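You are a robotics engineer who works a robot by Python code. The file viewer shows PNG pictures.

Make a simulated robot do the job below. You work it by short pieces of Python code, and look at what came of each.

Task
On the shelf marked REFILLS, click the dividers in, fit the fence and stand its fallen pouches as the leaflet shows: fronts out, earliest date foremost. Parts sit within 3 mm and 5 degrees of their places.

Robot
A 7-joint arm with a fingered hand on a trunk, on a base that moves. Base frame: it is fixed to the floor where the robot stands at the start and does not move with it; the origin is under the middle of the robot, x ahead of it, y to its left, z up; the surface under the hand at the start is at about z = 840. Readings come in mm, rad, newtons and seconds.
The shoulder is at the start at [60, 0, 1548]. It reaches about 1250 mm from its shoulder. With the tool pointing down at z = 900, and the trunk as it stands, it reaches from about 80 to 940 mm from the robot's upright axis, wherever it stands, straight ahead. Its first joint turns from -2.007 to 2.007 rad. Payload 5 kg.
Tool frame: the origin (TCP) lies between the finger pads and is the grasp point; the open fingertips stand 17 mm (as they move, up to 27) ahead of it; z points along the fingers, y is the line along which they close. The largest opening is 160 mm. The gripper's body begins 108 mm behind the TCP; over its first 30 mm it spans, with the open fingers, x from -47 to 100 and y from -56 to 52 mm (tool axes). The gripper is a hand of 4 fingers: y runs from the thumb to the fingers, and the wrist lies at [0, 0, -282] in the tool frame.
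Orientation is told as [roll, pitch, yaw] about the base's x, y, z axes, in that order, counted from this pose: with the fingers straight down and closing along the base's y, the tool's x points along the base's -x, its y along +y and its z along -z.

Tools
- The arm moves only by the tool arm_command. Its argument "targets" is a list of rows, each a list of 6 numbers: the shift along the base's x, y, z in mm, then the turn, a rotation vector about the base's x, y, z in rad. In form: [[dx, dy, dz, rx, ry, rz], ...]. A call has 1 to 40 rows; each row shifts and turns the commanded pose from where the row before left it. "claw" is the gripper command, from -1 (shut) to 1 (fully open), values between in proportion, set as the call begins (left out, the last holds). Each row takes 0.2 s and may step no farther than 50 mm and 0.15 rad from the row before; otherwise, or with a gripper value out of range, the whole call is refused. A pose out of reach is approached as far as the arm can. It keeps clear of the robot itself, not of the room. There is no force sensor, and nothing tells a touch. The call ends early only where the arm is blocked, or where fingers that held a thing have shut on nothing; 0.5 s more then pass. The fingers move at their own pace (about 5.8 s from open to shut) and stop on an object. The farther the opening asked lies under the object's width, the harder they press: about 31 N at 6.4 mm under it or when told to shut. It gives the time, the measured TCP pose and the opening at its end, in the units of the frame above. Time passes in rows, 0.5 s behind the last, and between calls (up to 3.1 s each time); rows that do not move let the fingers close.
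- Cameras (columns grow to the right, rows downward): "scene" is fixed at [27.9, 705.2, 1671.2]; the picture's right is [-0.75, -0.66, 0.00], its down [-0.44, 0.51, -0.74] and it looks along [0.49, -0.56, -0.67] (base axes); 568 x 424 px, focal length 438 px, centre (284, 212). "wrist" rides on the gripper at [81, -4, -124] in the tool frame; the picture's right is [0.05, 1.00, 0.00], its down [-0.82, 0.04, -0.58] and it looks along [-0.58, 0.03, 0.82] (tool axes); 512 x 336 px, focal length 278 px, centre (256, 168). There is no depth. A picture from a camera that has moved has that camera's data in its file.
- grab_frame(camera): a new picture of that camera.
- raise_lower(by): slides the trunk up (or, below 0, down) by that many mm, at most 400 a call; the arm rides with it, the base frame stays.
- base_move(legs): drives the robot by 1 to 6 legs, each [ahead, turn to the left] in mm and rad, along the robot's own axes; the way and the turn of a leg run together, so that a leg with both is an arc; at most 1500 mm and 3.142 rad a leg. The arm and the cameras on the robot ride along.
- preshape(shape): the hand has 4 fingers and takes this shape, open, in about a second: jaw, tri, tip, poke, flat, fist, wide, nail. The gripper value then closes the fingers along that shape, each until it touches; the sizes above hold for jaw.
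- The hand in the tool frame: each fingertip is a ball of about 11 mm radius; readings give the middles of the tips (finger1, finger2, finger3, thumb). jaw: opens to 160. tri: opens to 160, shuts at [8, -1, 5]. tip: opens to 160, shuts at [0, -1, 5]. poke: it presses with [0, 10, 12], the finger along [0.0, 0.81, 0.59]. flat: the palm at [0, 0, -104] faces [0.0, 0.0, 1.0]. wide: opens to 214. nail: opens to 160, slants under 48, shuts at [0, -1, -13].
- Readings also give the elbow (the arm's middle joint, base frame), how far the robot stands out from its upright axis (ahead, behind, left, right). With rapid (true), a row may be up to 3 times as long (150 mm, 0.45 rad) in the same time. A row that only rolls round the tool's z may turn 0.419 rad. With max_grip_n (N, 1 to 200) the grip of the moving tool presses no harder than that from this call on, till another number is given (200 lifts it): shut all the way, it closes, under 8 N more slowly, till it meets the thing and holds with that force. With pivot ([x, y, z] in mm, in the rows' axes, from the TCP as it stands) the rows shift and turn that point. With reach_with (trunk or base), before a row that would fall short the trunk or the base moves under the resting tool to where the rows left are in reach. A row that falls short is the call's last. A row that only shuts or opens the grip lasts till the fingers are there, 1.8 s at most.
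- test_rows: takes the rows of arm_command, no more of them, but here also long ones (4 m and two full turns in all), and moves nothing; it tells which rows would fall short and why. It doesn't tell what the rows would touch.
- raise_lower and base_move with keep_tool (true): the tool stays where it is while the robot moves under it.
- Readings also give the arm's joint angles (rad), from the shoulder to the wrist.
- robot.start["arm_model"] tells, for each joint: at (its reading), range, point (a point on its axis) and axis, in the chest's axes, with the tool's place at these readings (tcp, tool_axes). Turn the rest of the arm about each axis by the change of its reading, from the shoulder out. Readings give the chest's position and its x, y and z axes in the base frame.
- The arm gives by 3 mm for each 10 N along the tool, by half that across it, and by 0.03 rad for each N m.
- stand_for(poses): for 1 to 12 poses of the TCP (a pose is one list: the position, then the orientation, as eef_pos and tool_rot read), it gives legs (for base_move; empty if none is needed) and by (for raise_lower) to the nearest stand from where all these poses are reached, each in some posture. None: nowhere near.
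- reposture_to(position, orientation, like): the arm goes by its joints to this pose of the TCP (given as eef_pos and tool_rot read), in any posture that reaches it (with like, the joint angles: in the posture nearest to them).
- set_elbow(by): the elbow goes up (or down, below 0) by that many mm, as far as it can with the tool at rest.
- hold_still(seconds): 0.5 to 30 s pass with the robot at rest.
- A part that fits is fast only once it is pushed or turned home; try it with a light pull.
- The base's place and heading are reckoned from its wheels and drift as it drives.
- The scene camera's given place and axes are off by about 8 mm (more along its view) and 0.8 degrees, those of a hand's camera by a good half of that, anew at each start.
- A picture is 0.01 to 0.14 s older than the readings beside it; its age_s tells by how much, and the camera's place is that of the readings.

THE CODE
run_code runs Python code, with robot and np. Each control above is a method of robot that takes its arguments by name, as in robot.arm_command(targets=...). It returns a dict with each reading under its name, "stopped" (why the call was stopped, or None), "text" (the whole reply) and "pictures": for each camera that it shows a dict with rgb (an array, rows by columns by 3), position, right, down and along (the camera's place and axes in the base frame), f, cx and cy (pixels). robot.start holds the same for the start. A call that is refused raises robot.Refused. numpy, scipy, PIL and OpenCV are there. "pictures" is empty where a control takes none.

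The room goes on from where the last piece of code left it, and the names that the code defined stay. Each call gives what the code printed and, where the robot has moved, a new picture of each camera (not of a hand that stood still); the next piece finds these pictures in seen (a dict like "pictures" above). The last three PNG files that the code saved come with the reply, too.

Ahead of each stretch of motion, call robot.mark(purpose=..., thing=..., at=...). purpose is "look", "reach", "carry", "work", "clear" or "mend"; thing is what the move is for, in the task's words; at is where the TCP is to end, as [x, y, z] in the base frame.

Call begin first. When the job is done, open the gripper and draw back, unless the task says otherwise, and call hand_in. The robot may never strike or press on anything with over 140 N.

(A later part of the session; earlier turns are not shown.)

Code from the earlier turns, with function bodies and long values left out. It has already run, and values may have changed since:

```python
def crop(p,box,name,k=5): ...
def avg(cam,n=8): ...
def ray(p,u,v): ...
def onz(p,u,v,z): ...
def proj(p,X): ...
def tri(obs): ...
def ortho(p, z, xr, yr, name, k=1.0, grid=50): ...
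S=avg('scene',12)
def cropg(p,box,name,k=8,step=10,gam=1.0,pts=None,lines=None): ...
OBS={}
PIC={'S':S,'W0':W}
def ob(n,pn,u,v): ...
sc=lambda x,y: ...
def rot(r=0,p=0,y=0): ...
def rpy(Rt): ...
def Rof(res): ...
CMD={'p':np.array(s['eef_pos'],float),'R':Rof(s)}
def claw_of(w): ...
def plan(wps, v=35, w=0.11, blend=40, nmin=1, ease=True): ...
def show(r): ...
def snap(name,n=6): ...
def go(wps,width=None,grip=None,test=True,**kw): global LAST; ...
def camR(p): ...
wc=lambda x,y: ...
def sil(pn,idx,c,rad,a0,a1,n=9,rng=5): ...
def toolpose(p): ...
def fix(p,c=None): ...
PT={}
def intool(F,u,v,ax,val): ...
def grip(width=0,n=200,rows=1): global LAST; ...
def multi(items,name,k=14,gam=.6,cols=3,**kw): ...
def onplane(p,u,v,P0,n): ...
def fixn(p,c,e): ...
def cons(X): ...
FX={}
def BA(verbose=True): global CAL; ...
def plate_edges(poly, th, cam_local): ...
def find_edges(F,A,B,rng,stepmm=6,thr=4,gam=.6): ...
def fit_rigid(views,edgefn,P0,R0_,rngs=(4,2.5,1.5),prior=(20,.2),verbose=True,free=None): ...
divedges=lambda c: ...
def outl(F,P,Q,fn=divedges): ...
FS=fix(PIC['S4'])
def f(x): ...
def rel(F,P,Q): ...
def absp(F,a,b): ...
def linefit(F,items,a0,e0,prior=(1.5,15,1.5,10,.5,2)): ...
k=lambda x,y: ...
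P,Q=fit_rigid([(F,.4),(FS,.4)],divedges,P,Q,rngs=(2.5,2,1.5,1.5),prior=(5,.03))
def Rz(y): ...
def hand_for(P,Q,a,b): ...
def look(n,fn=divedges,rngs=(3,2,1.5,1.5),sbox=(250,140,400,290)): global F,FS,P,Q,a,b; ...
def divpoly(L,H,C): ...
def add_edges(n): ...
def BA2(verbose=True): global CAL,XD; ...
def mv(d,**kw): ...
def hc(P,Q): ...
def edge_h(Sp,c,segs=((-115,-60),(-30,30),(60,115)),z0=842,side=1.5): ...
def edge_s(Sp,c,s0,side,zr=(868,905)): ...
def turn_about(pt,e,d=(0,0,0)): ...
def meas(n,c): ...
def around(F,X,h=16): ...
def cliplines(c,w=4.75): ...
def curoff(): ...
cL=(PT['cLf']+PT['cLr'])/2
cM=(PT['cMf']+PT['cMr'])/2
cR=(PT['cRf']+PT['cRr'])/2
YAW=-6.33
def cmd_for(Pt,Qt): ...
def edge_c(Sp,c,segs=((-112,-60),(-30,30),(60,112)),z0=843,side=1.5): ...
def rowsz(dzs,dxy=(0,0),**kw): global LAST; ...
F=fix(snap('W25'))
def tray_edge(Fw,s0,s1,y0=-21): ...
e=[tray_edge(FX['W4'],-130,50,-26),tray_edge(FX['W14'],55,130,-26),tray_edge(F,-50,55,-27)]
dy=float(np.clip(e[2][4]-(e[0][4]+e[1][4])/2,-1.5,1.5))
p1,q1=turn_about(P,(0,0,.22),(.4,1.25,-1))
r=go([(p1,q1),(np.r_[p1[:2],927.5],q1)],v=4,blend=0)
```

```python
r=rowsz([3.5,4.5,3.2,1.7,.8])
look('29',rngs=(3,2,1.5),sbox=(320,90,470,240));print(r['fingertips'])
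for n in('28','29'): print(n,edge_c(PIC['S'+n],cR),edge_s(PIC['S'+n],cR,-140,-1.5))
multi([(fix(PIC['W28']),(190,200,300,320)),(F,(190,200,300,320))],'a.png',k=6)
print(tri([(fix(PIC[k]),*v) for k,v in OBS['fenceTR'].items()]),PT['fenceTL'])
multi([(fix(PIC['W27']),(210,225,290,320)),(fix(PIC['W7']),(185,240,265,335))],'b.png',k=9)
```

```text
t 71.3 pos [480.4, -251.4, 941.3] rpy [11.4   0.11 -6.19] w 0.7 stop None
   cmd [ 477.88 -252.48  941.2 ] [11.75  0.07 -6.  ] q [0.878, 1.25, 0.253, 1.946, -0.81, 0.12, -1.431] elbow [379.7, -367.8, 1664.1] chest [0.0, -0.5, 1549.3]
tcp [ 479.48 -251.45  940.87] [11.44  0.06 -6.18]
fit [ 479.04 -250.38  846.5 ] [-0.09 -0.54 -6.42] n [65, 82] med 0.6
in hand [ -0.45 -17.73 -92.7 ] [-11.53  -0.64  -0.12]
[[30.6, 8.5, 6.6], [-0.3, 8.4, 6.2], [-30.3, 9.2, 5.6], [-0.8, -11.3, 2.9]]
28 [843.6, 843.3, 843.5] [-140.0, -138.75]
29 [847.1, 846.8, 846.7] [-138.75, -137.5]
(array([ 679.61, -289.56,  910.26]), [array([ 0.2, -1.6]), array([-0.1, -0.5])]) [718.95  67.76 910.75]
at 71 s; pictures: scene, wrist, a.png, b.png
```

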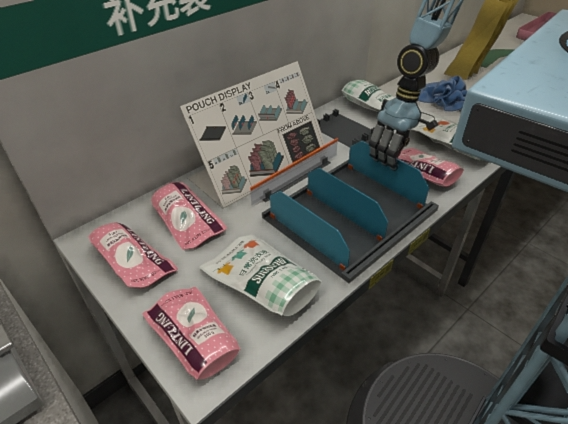

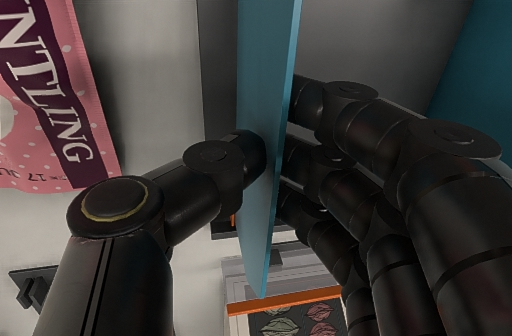

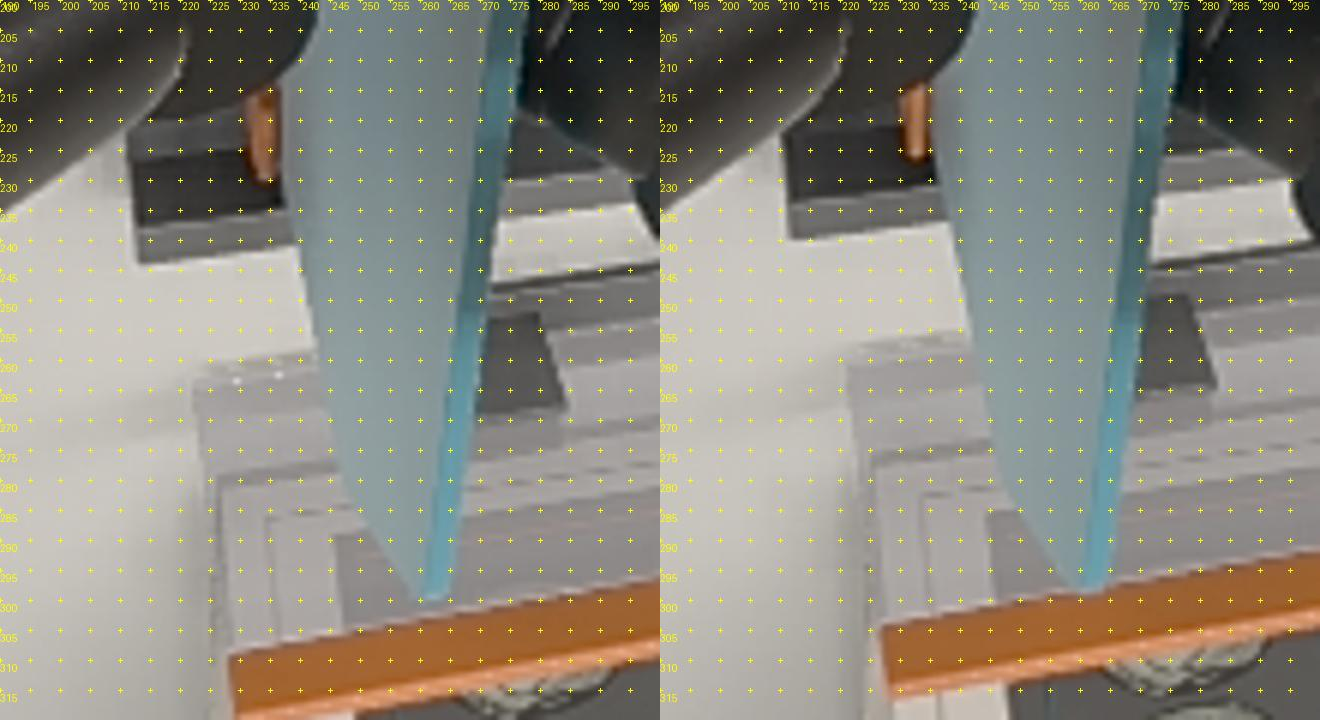

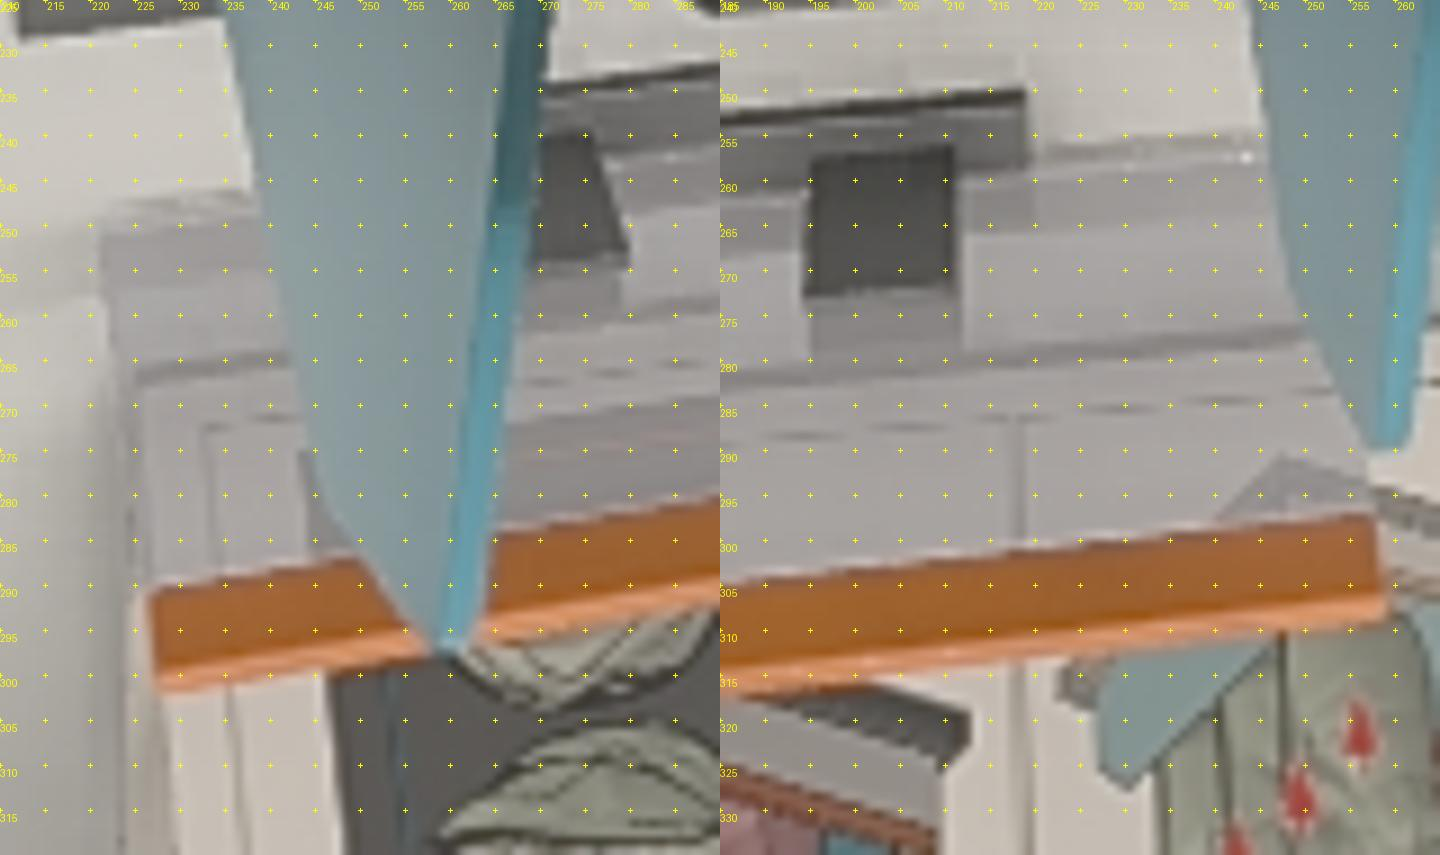

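```python
robot.mark(purpose='mend',thing='third divider',at=[478,-252,936])
p1=CMD['p']+[-.7,-.2,12]
r=go([(p1,None),(np.r_[p1[:2],922.5],None)],v=4.5,blend=0)
look('30',rngs=(5,3,2,1.5),sbox=(320,90,470,240));print(cR,Rz(-YAW).apply(P-cR));print(edge_c(PIC['S30'],cR),edge_s(PIC['S30'],cR,-140,-1.5),r['fingertips'])
```

```text
t 73.7 pos [478.7, -254.1, 935.0] rpy [11.4  -0.06 -6.19] w 3.1 stop None
   cmd [ 477.18 -252.68  922.5 ] [11.75  0.07 -6.  ] q [0.88, 1.267, 0.251, 1.932, -0.817, 0.117, -1.433] elbow [378.0, -372.3, 1660.0] chest [-1.4, 0.6, 1548.1]
tcp [ 477.82 -253.1   934.24] [11.44 -0.2  -6.19]
fit [ 477.7  -250.83  843.41] [ 0.12 -0.52 -6.38] n [65, 66] med 0.52
in hand [ -0.68 -15.82 -89.46] [-11.32  -0.35  -0.13]
[ 477.32 -250.59  856.89] [  0.41  -0.2  -13.48]
[843.6, 843.4, 843.7] [-140.25, -138.75] [[29.9, 10.5, 6.0], [0.2, 9.8, 5.9], [-30.5, 10.3, 6.4], [0.1, -9.7, 1.6]]
at 74 s; pictures: scene, wrist, a.png, b.png
```

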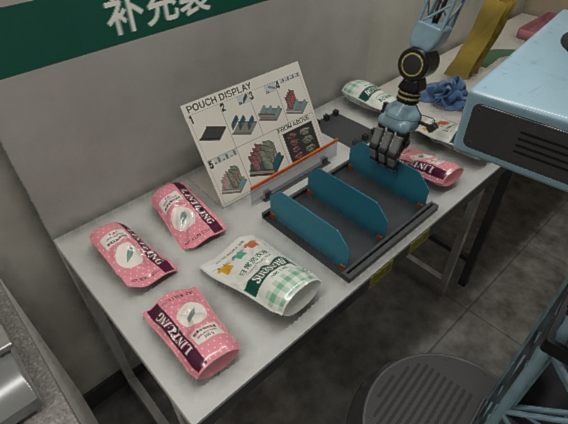

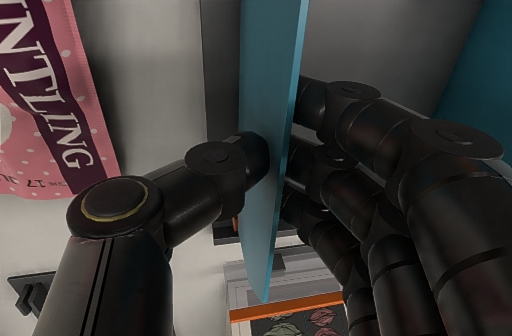

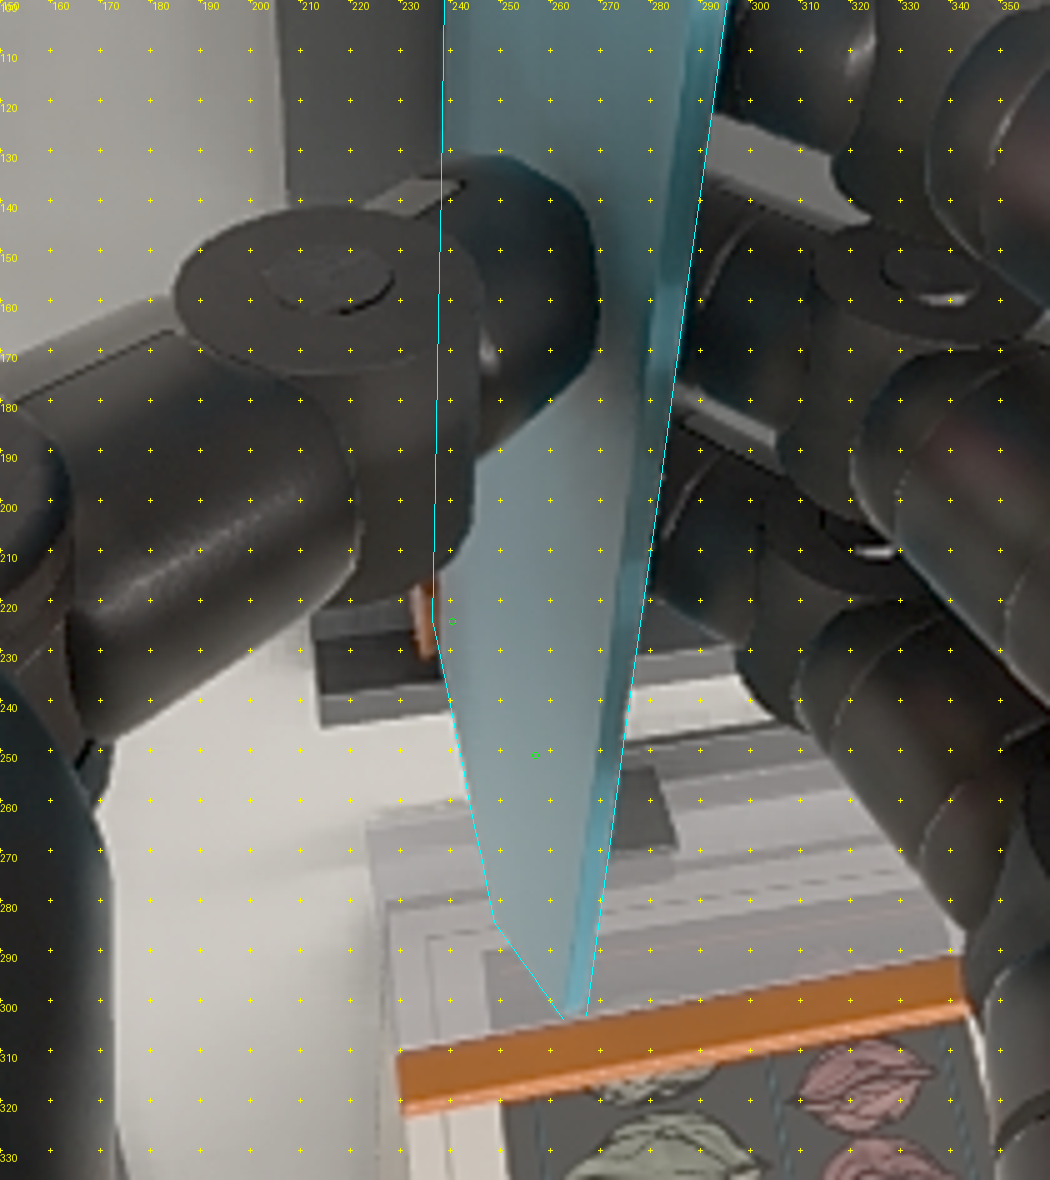

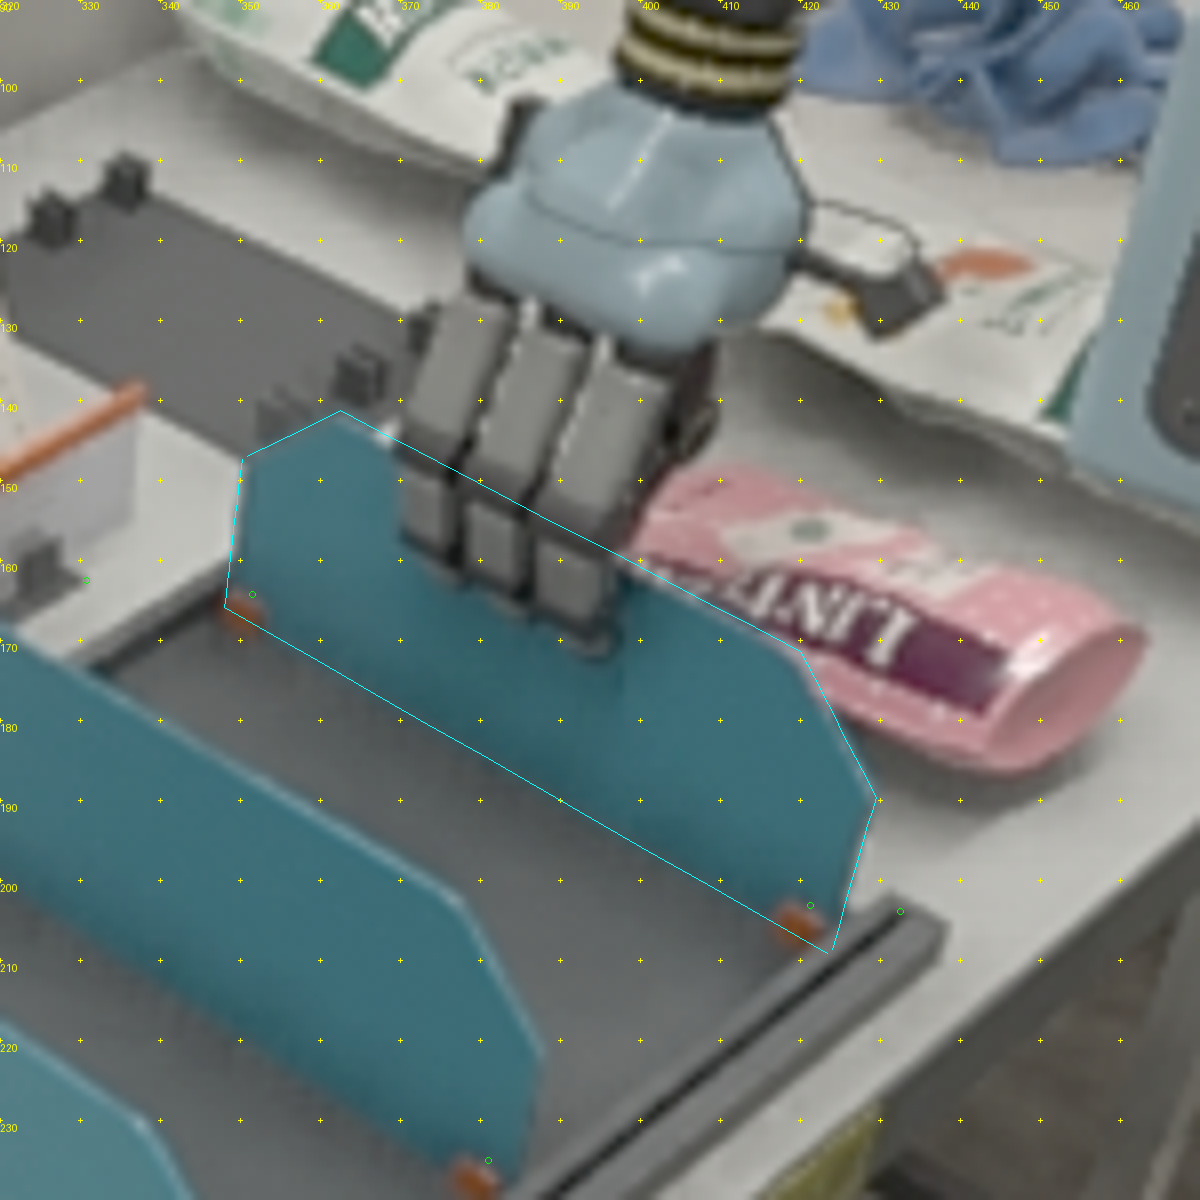

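```python
r=rowsz([4,5,3.5,1.7,.8])
F=fix(snap('W31'));PIC['S31']=avg('scene',3);print(F['tcp'],edge_c(PIC['S31'],cR),edge_s(PIC['S31'],cR,-140,-1.5),r['fingertips'])
# fence geometry
def onx(Fw,u,v,P0): return onplane(Fw,u,v,np.array(P0,float),Rz(YAW).apply([1,0,0]))
C0=np.r_[((cL+cR)/2)[:2],0]
def T(X): return Rz(-YAW).apply(np.array(X)-C0)
def Wd(X): return C0+Rz(YAW).apply(np.array(X,float))
ob('fenceTR','W27',227.3,302.0);ob('fenceTL','W7',259.2,309.0);ob('fenceTR','S',337.6,137.5);ob('fenceTL','S',250.6,187.7)
for n in('fenceTR','fenceTL'):
    X,e=tri([(fix(PIC[k]),*v) for k,v in OBS[n].items()]);PT[n]=X;print(n,T(X),e)
F7=fix(PIC['W7']);F27=fix(PIC['W27'])
print('top front L',T(onz(F7,259.2,306.2,PT['fenceTL'][2])),'R',T(onz(F27,227,299,PT['fenceTR'][2])))
Xf=onz(F7,259.2,306.2,PT['fenceTL'][2]);print('bar bottom',T(onx(F7,257.7,297,Xf)))
print('plate bottom R',T(onz(F27,220.8,248.6,843.5)),'L side',T(onz(F7,240,255.3,843.5)),'stand',T(PT['standL']),T(PT['standR']))
print('post',T(onz(F7,210.8,256,843.5)),T(onx(F7,211,272,onz(F7,210.8,256,843.5))))
F4=FX['W4']
for n,uv in {'slot front top L':(495,12.3),'slot rear top L':(490.8,20.8),'slot front top':(330,2.3),'floor front':(330,4.0),'floor rear':(330,7.9),'rear top':(330,11.2),'rail rear':(330,19.2),'rail front':(480,3)}.items(): print(n,T(onz(F4,*uv,859.3)),T(onz(F4,*uv,843.5)))
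print(T(PT['slotL']),T(PT['slotR']),T(PT['railL']),T(PT['railR']),T(PT['leafBL']))
FS=fix(S)
for z in (1060,1080,1100): print(T(onz(FS,180,106,z)),T(onz(FS,297.7,61,z)))
```

```text
t 74.8 pos [478.2, -253.7, 935.1] rpy [11.4   0.11 -6.19] w 1.6 stop None
   cmd [ 477.18 -252.68  937.5 ] [11.75  0.07 -6.  ] q [0.878, 1.26, 0.25, 1.939, -0.815, 0.115, -1.429] elbow [381.8, -369.2, 1660.2] chest [0.5, -0.2, 1547.9]
[ 477.78 -252.28  934.57] [843.6, 843.2, 843.6] [-140.25, -138.75] [[29.9, 10.5, 6.0], [0.2, 9.8, 5.9], [-30.5, 10.3, 6.4], [-0.4, -10.3, 2.0]]
fenceTR [ 207.1  -181.29  910.27] [array([-0.3, -0.6]), array([0. , 0.3]), array([0.1, 1.6])]
fenceTL [206.67 178.32 910.38] [array([-0. , -0.4]), array([-0. , -0.3]), array([ 0.3, -0.5])]
top front L [201.85 177.72 910.38] R [ 198.29 -181.68  910.27]
bar bottom [201.85 177.63 900.09]
plate bottom R [ 200.97 -180.93  843.5 ] L side [202.16 163.68 843.5 ] stand [193.51 139.44 839.47] [ 193.44 -140.34  841.48]
post [198.56 127.84 843.5 ] [198.56 127.84 865.79]
slot front top L [-156.9   182.12  859.3 ] [-156.05  194.21  843.5 ]
slot rear top L [-149.26  181.95  859.3 ] [-148.03  194.02  843.5 ]
slot front top [-156.81   14.21  859.3 ] [-155.95   17.96  843.5 ]
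floor front [-155.37   14.51  859.3 ] [-154.44   18.27  843.5 ]
floor rear [-152.05   15.19  859.3 ] [-150.95   18.99  843.5 ]
rear top [-149.2    15.77  859.3 ] [-147.96   19.61  843.5 ]
rail rear [-142.15   17.22  859.3 ] [-140.56   21.13  843.5 ]
rail front [-163.98  162.86  859.3 ] [-163.48  173.99  843.5 ]
[-153.11  182.11  859.25] [-153.14 -181.35  859.21] [-142.24  190.56  859.22] [-142.27 -191.88  859.2 ] [255.5  244.66 841.1 ]
[ 480.73  199.57 1060.  ] [ 464.98 -254.15 1060.  ]
[ 447.15  217.4  1080.  ] [ 431.91 -221.53 1080.  ]
[ 413.58  235.23 1100.  ] [ 398.85 -188.91 1100.  ]
at 75 s; pictures: scene, wrist
```

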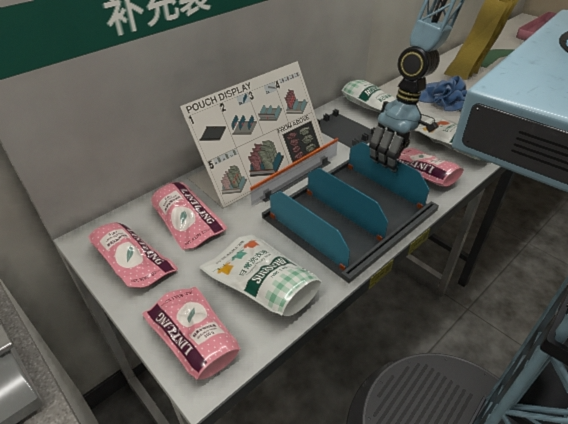

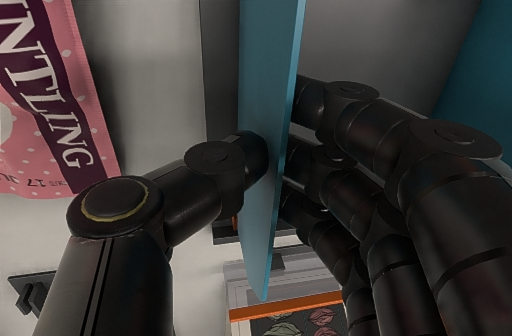

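```python
robot.mark(purpose='clear',thing='third divider',at=[477,-252,985])
r=grip(20);print(curoff()[0])
tg=Wd([204,-9,895])
robot.mark(purpose='reach',thing='fence',at=[float(round(x)) for x in tg])
qf=rot(11,0,YAW+90.3)
r=go([(CMD['p']+[0,0,48],None),(Wd([190,-20,990]),qf),(Wd([204,-9,942]),qf)],v=35,w=.14,blend=25)
F=fix(snap('W32'));print(T(F['tcp']),np.degrees(rpy(F['R'])));PIC['S32']=avg('scene',3)
cropg(F,(0,0,512,336),'a.png',3,step=20,gam=.6,lines=[[Wd([x,y,910.3]) for y in(-70,178.3)] for x in(201.5,206.8)])
print([edge_c(PIC['S32'],c) for c in(cL,cM,cR)])
```

```text
t 76.3 pos [478.6, -252.7, 936.9] rpy [11.4   0.11 -6.19] w 20.7 stop None
   cmd [ 477.18 -252.68  937.5 ] [11.75  0.07 -6.  ] q [0.88, 1.258, 0.251, 1.941, -0.815, 0.119, -1.429] elbow [379.8, -366.8, 1658.9] chest [0.2, 0.3, 1548.2]
[[30.3, 21.2, 6.5], [0.5, 20.1, 5.9], [-30.5, 21.0, 6.1], [0.0, -23.1, 4.1]]
[ 1.69  0.14 -0.36]
t 79.8 pos [700.7, -116.4, 941.6] rpy [10.94  0.11 84.05] w 20.1 stop None
   cmd [ 697.2  -118.75  942.  ] [11.   -0.   83.97] q [0.621, 1.471, 0.661, 1.445, -1.091, 0.848, -2.529] elbow [480.6, -271.4, 1564.3] chest [0.8, 0.5, 1547.7]
[209.01  -6.53 941.34] [10.93  0.04 83.94]
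[[842.9, 842.7, 843.0], [843.6, 843.5, 843.6], [843.6, 843.4, 843.5]]
at 80 s; pictures: scene, wrist, a.png
```

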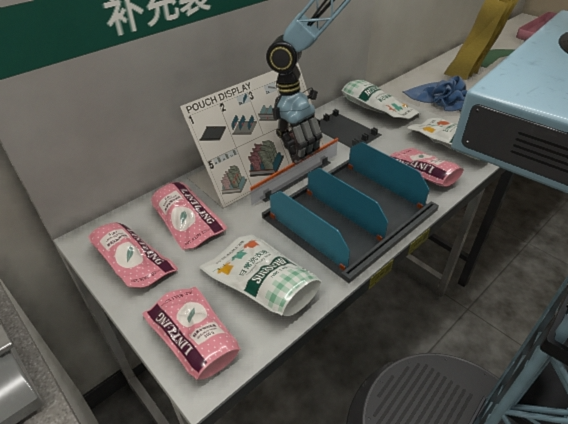

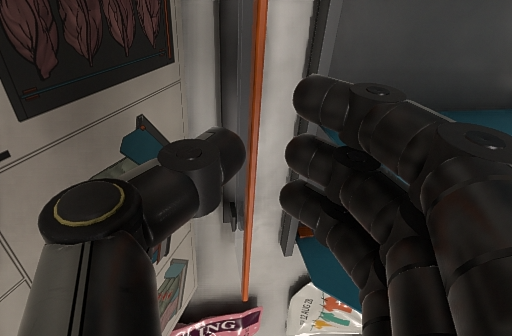

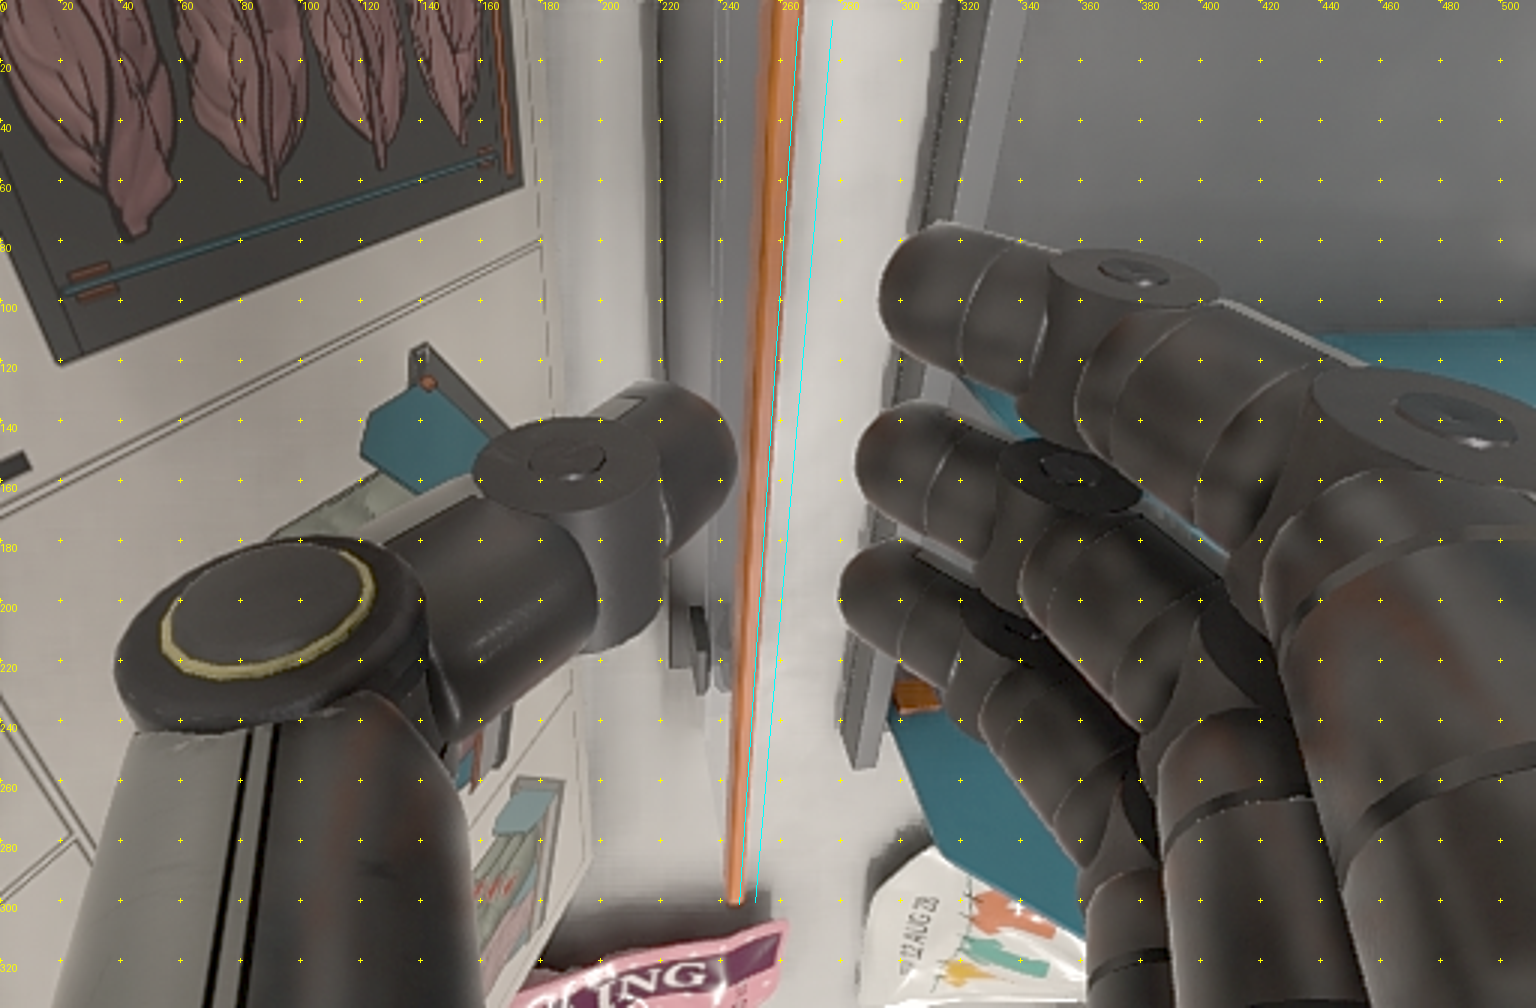

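```python
print('bar',[T(onz(F,*uv,910.3)) for uv in((257.7,0),(268.3,0),(242.7,301.8),(248,301.8))])
print('rail',[T(onz(F,*uv,859.3)) for uv in((331.7,0),(342.3,0),(285,256.3),(292.3,255.7))])
print('stand',[T(onz(F,*uv,843.5)) for uv in((220,0),(223.5,222.5))],'plate',[T(onz(F,*uv,843.5)) for uv in((239,0),(242,0),(238.3,230))])
multi([(F,(215,0,280,50)),(F,(215,195,300,262)),(F,(225,280,265,310)),(F,(285,285,335,335))],'a.png',k=10,cols=2)
```

```text
bar [array([210.95, -72.26, 910.3 ]), array([206.03, -72.47, 910.3 ]), array([210.64, 177.51, 910.3 ]), array([205.39, 179.06, 910.3 ])]
rail [array([151.76, -70.97, 859.3 ]), array([144.43, -71.28, 859.3 ]), array([152.15, 186.36, 859.3 ]), array([143.1 , 187.08, 859.3 ])]
stand [array([221.76, -66.87, 843.5 ]), array([221.74, 136.36, 843.5 ])] plate [array([209.37, -67.39, 843.5 ]), array([207.38, -67.48, 843.5 ]), array([205.59, 150.46, 843.5 ])]
at 80 s; pictures: a.png
```

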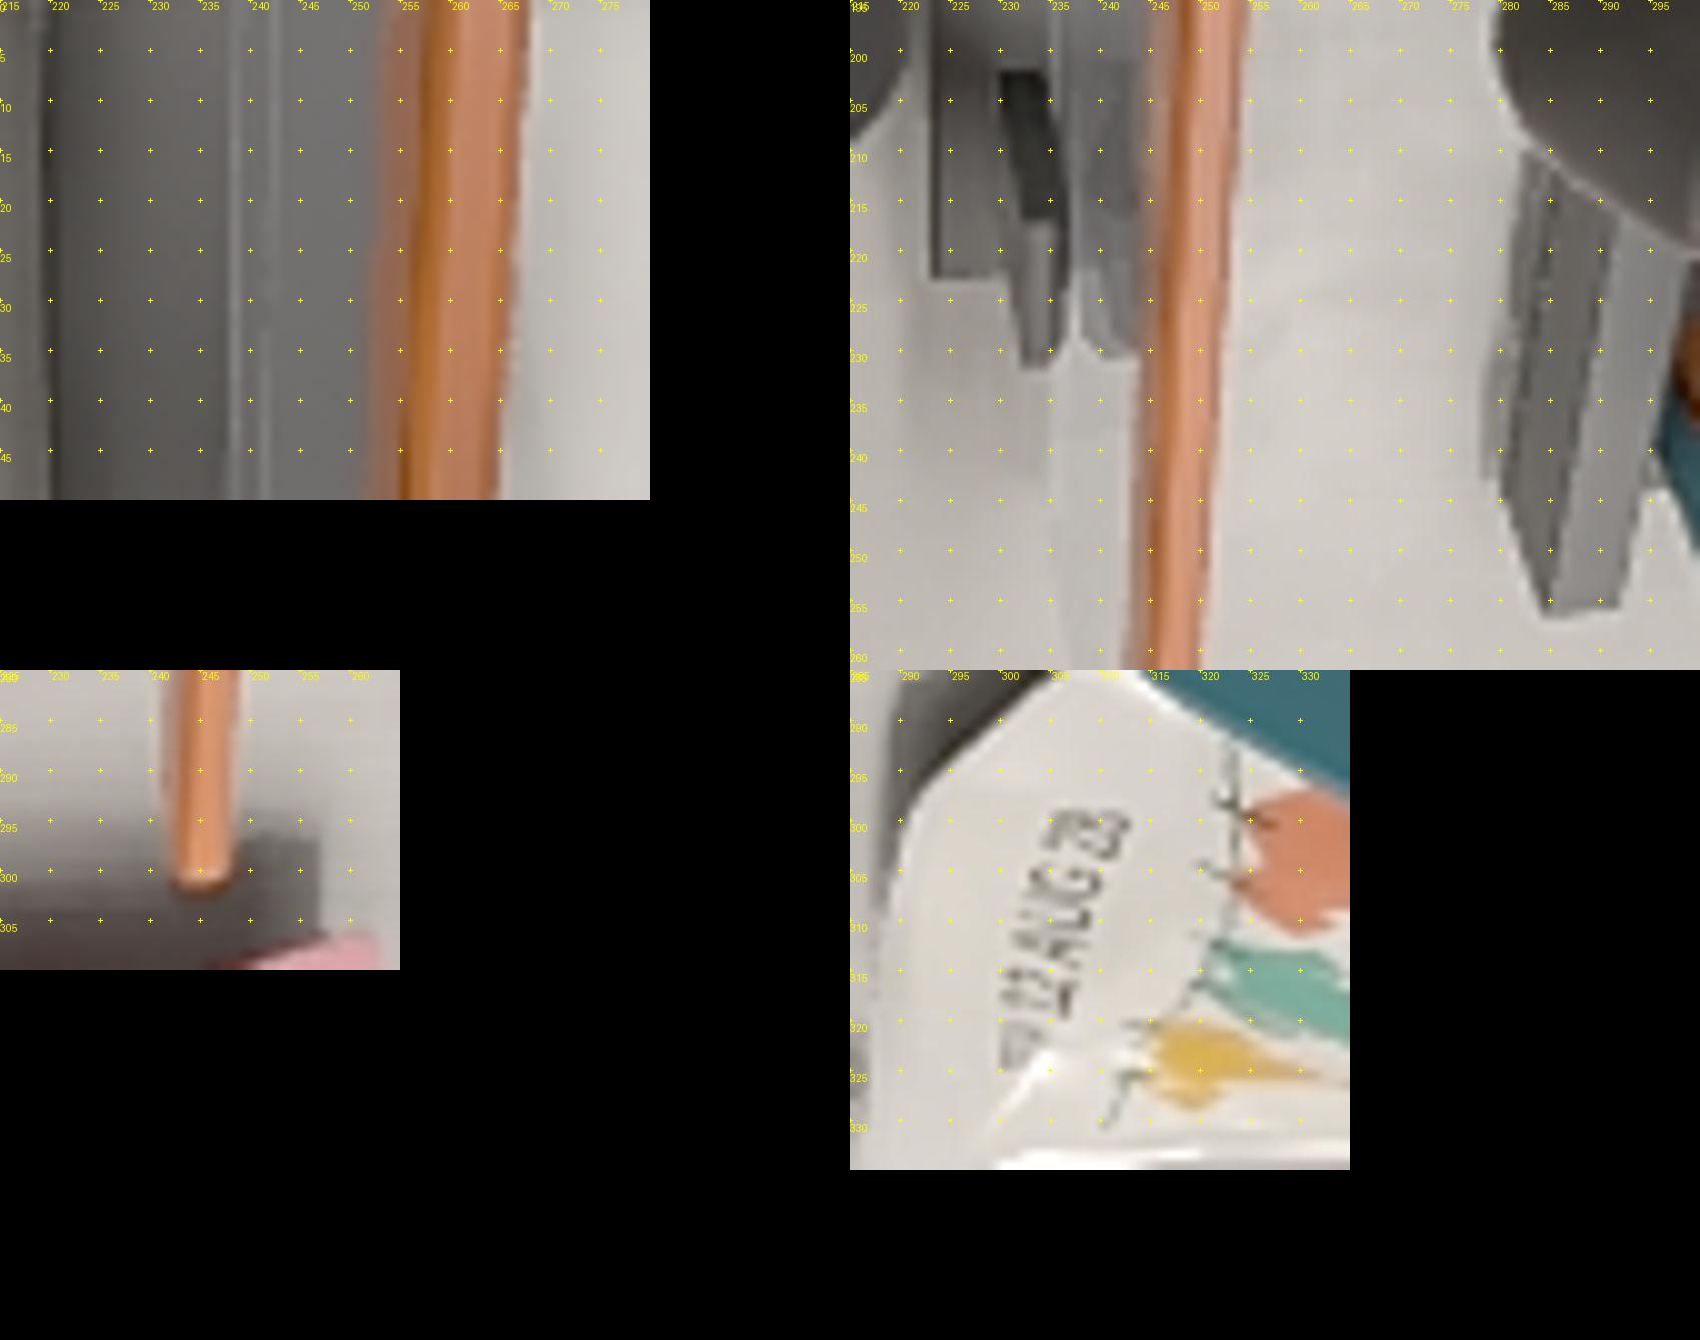

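```python
r=mv([-.5,0,-47.5],v=15)
r=grip(0);F=fix(snap('W33'));print(T(F['tcp']))
tg=Wd([-153,-7,894]);robot.mark(purpose='carry',thing='fence',at=[float(round(x)) for x in tg])
t0=T(CMD['p'])
r=go([(Wd(t0+[0,0,50]),None),(Wd([185,t0[1],1035]),None),(Wd([-150,t0[1],1035]),None),(Wd([-160,t0[1]+1.5,985]),None),(Wd([-157,t0[1]+1.5,935]),None)],v=32,blend=35)
F=fix(snap('W34'));print(T(F['tcp']),np.degrees(rpy(F['R'])));PIC['S34']=avg('scene',4);FS=fix(PIC['S34'])
slot=[[Wd([x,y,859.3]) for y in(-70,182)] for x in(-156.9,-149.3,-142.2,-164)]
cropg(F,(150,0,400,336),'a.png',4,step=10,gam=.6,lines=slot)
cropg(FS,(330,150,470,300),'b.png',8,gam=.6)
multi([(fix(PIC['W33']),(220,0,320,336)),(F,(220,0,320,336))],'c.png',k=4)
```

```text
t 81.2 pos [697.5, -118.4, 893.3] rpy [10.89  0.11 83.94] w 20.1 stop None
   cmd [ 696.7 -118.7  894.5] [11.   -0.   83.97] q [0.599, 1.545, 0.63, 1.381, -1.103, 0.812, -2.539] elbow [489.0, -259.7, 1527.6] chest [0.5, 0.3, 1547.7]
t 82.5 pos [697.8, -118.5, 893.0] rpy [10.66  0.   83.82] w 0.7 stop None
   cmd [ 696.7 -118.7  894.5] [11.   -0.   83.97] q [0.599, 1.543, 0.628, 1.381, -1.105, 0.81, -2.538] elbow [489.0, -259.7, 1527.6] chest [0.9, 0.3, 1547.6]
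[[29.2, 7.9, 5.5], [0.9, 8.1, 6.1], [-30.5, 7.9, 6.1], [-0.7, -13.2, 2.7]]
[205.47  -9.23 893.27]
t 87.0 pos [340.0, -77.1, 932.5] rpy [11.34  0.   83.88] w 0.7 stop None
   cmd [338.57 -77.46 935.  ] [11.   -0.   83.97] q [0.735, 1.382, 0.398, 2.276, -2.096, 0.572, -1.438] elbow [440.1, -321.7, 1601.3] chest [-0.0, -1.2, 1548.2]
[-155.56   -5.9   933.05] [11.25 -0.07 83.89]
at 87 s; pictures: scene, wrist, a.png, b.png, c.png
```

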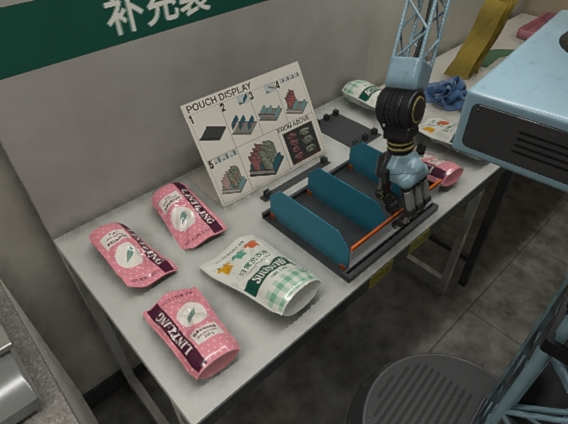

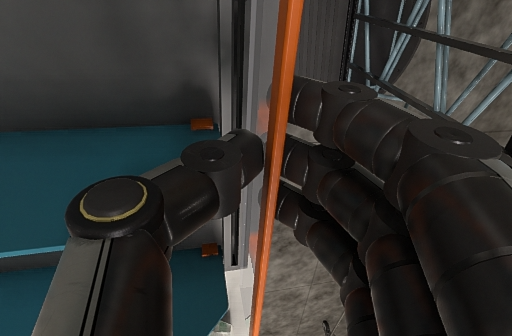

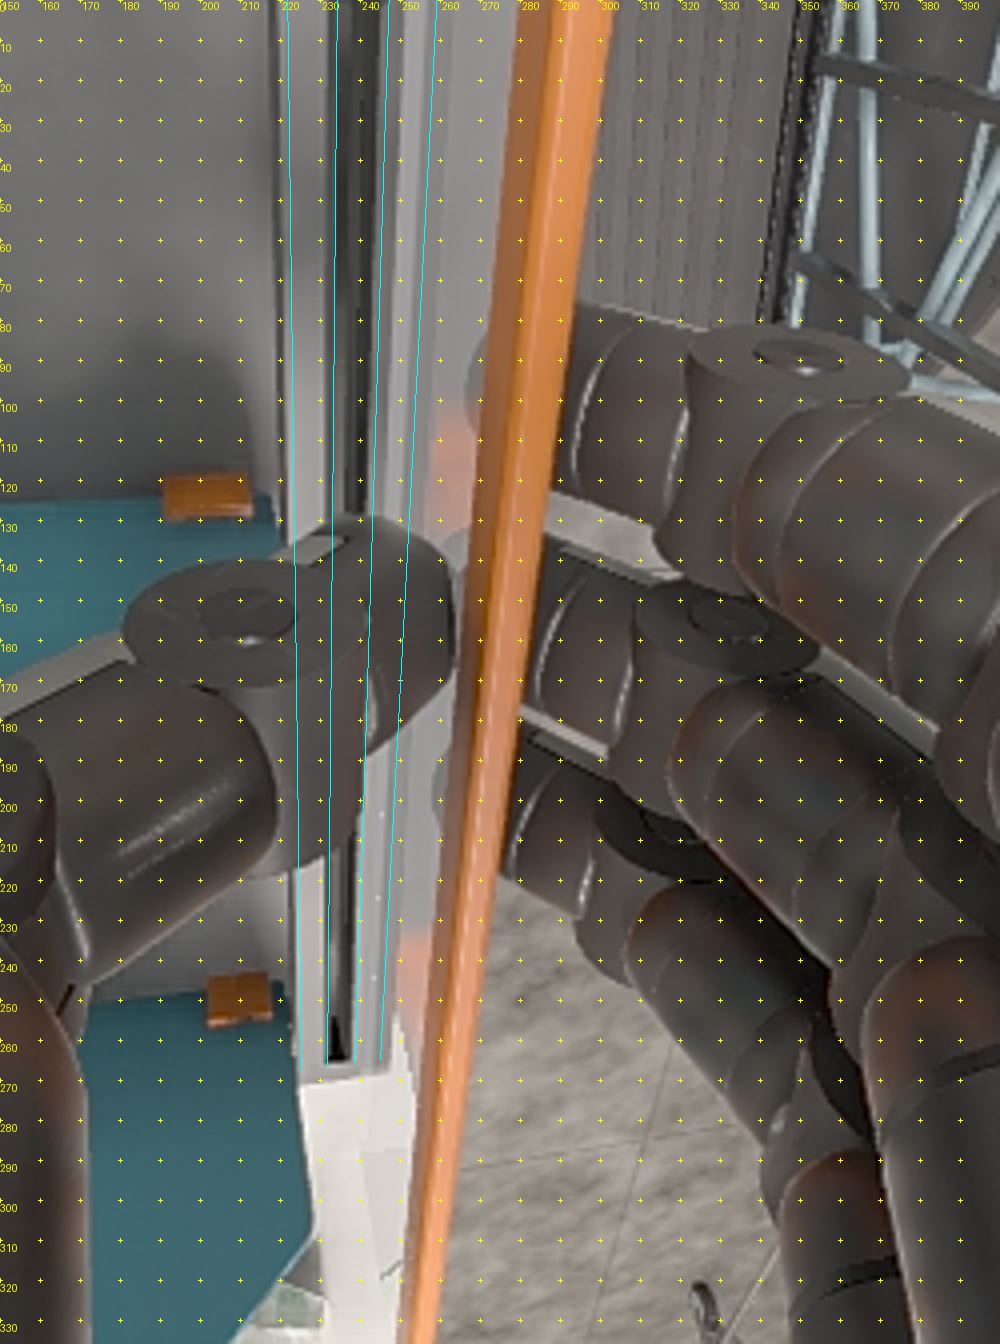

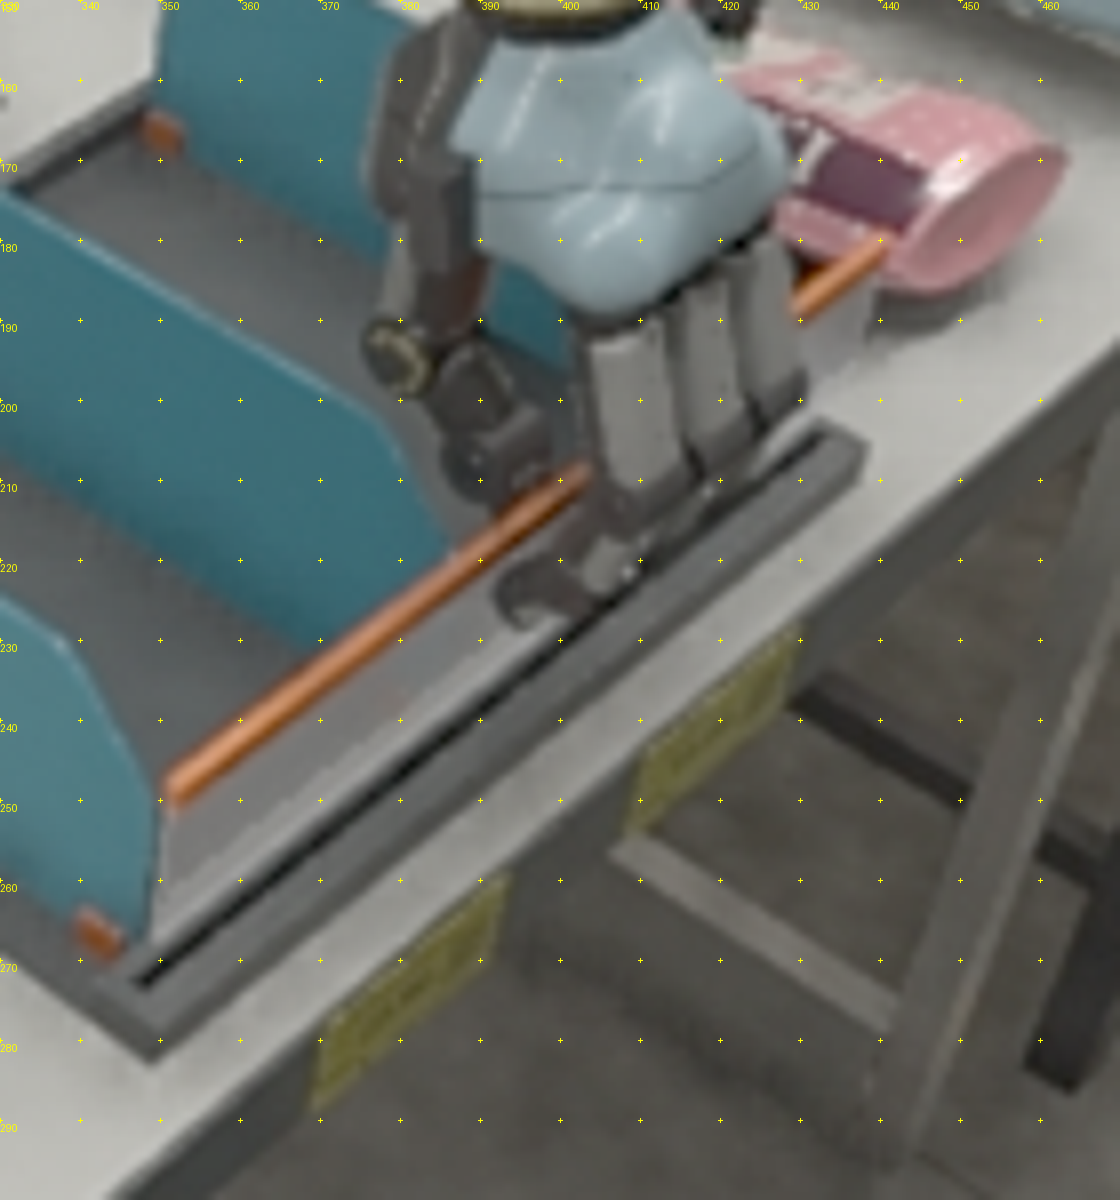

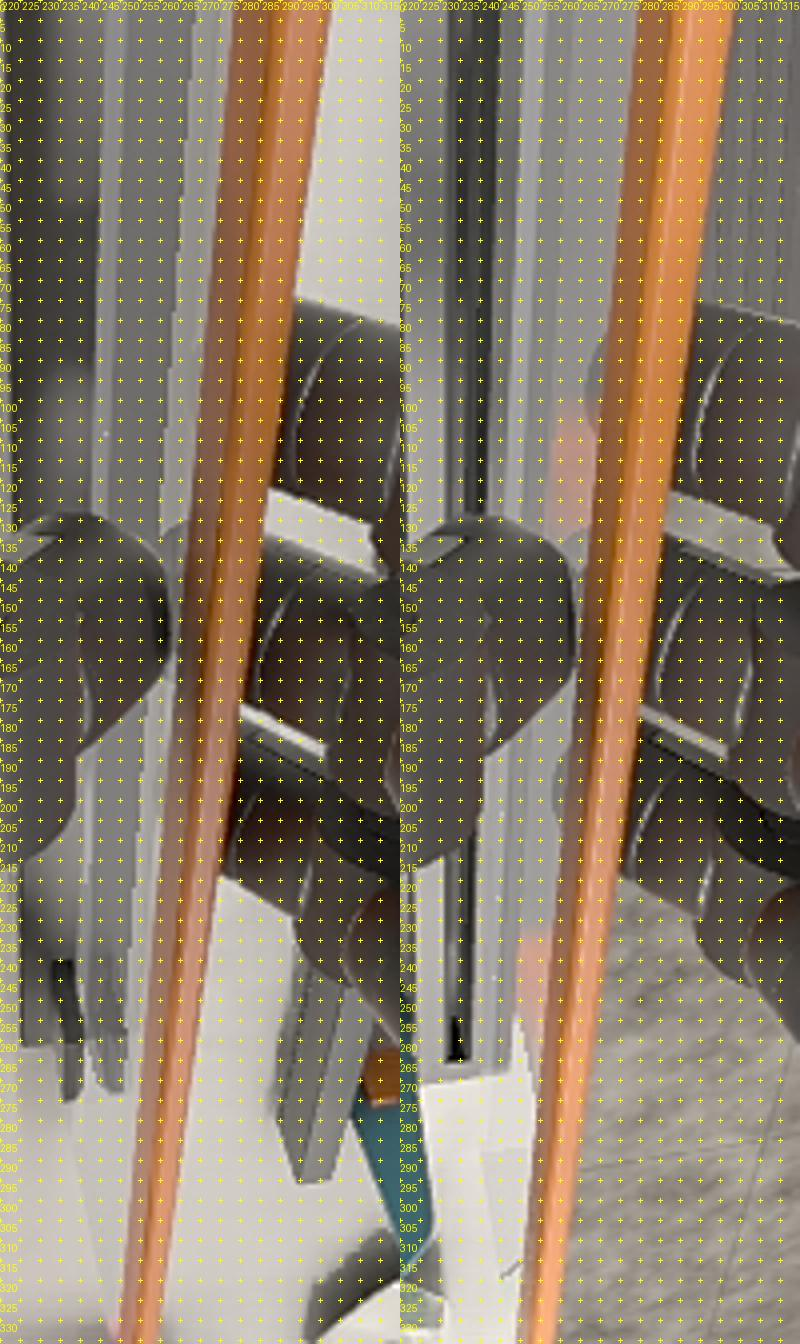

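```python
def prof(Fw,v0,v1,u0,u1):
    g=Fw['rgb'].astype(float).mean(2)[v0:v1,u0:u1].mean(0);print(v0,' '.join('%d:%d'%(u0+i,x) for i,x in enumerate(g)))
prof(F,2,8,216,264);prof(F,118,124,216,256);prof(F,222,228,218,252)
zb=F['tcp'][2]-49.7
print('bottom',[T(onz(F,*uv,zb)) for uv in((250.5,5),(255.7,5),(246.2,121),(250,121),(241.6,225),(244.8,225))])
print('bar',[T(onz(F,*uv,zb+66)) for uv in((289.3,0),(303.3,0),(252.7,335),(258.3,335))])
print('slot',[T(onz(F,*uv,859.3)) for uv in((231.5,5),(245,5),(231.7,265.6),(237.5,265.2))])
multi([(FS,(338,240,368,280)),(FS,(420,172,450,212)),(F,(220,250,265,310))],'a.png',k=14,pts=[Wd([-157,y,z]) for y in(-180,180) for z in(zb,zb+66)]+[PT['slotL'],PT['slotR']])
```

```text
2 216:77 217:35 218:33 219:61 220:98 221:92 222:90 223:90 224:90 225:90 226:90 227:90 228:90 229:90 230:95 231:79 232:32 233:33 234:41 235:41 236:41 237:40 238:23 239:25 240:25 241:22 242:23 243:21 244:21 245:63 246:64 247:65 248:66 249:63 250:64 251:109 252:120 253:117 254:118 255:119 256:104 257:85 258:88 259:89 260:89 261:89 262:87 263:96
118 216:48 217:54 218:63 219:58 220:33 221:45 222:138 223:124 224:121 225:120 226:119 227:117 228:116 229:117 230:126 231:63 232:35 233:58 234:66 235:69 236:20 237:23 238:27 239:13 240:10 241:22 242:98 243:85 244:83 245:80 246:106 247:122 248:120 249:122 250:110 251:83 252:91 253:91 254:91 255:90
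222 218:92 219:96 220:101 221:112 222:37 223:68 224:157 225:145 226:142 227:142 228:141 229:144 230:160 231:45 232:41 233:60 234:55 235:25 236:27 237:7 238:32 239:134 240:131 241:127 242:123 243:126 244:137 245:107 246:90 247:105 248:104 249:101 250:110 251:115
bottom [array([-154.23,  -67.98,  883.35]), array([-156.95,  -68.09,  883.35]), array([-154.3 ,   -3.07,  883.35]), array([-156.81,   -2.97,  883.35]), array([-153.77,   92.54,  883.35]), array([-156.52,   92.98,  883.35])]
bar [array([-153.52,  -75.17,  949.35]), array([-158.05,  -75.35,  949.35]), array([-152.71,  141.38,  949.35]), array([-157.13,  143.15,  949.35])]
slot [array([-147.67,  -65.59,  859.3 ]), array([-155.62,  -65.89,  859.3 ]), array([-149.06,  179.8 ,  859.3 ]), array([-155.44,  180.55,  859.3 ])]
at 87 s; pictures: a.png
```

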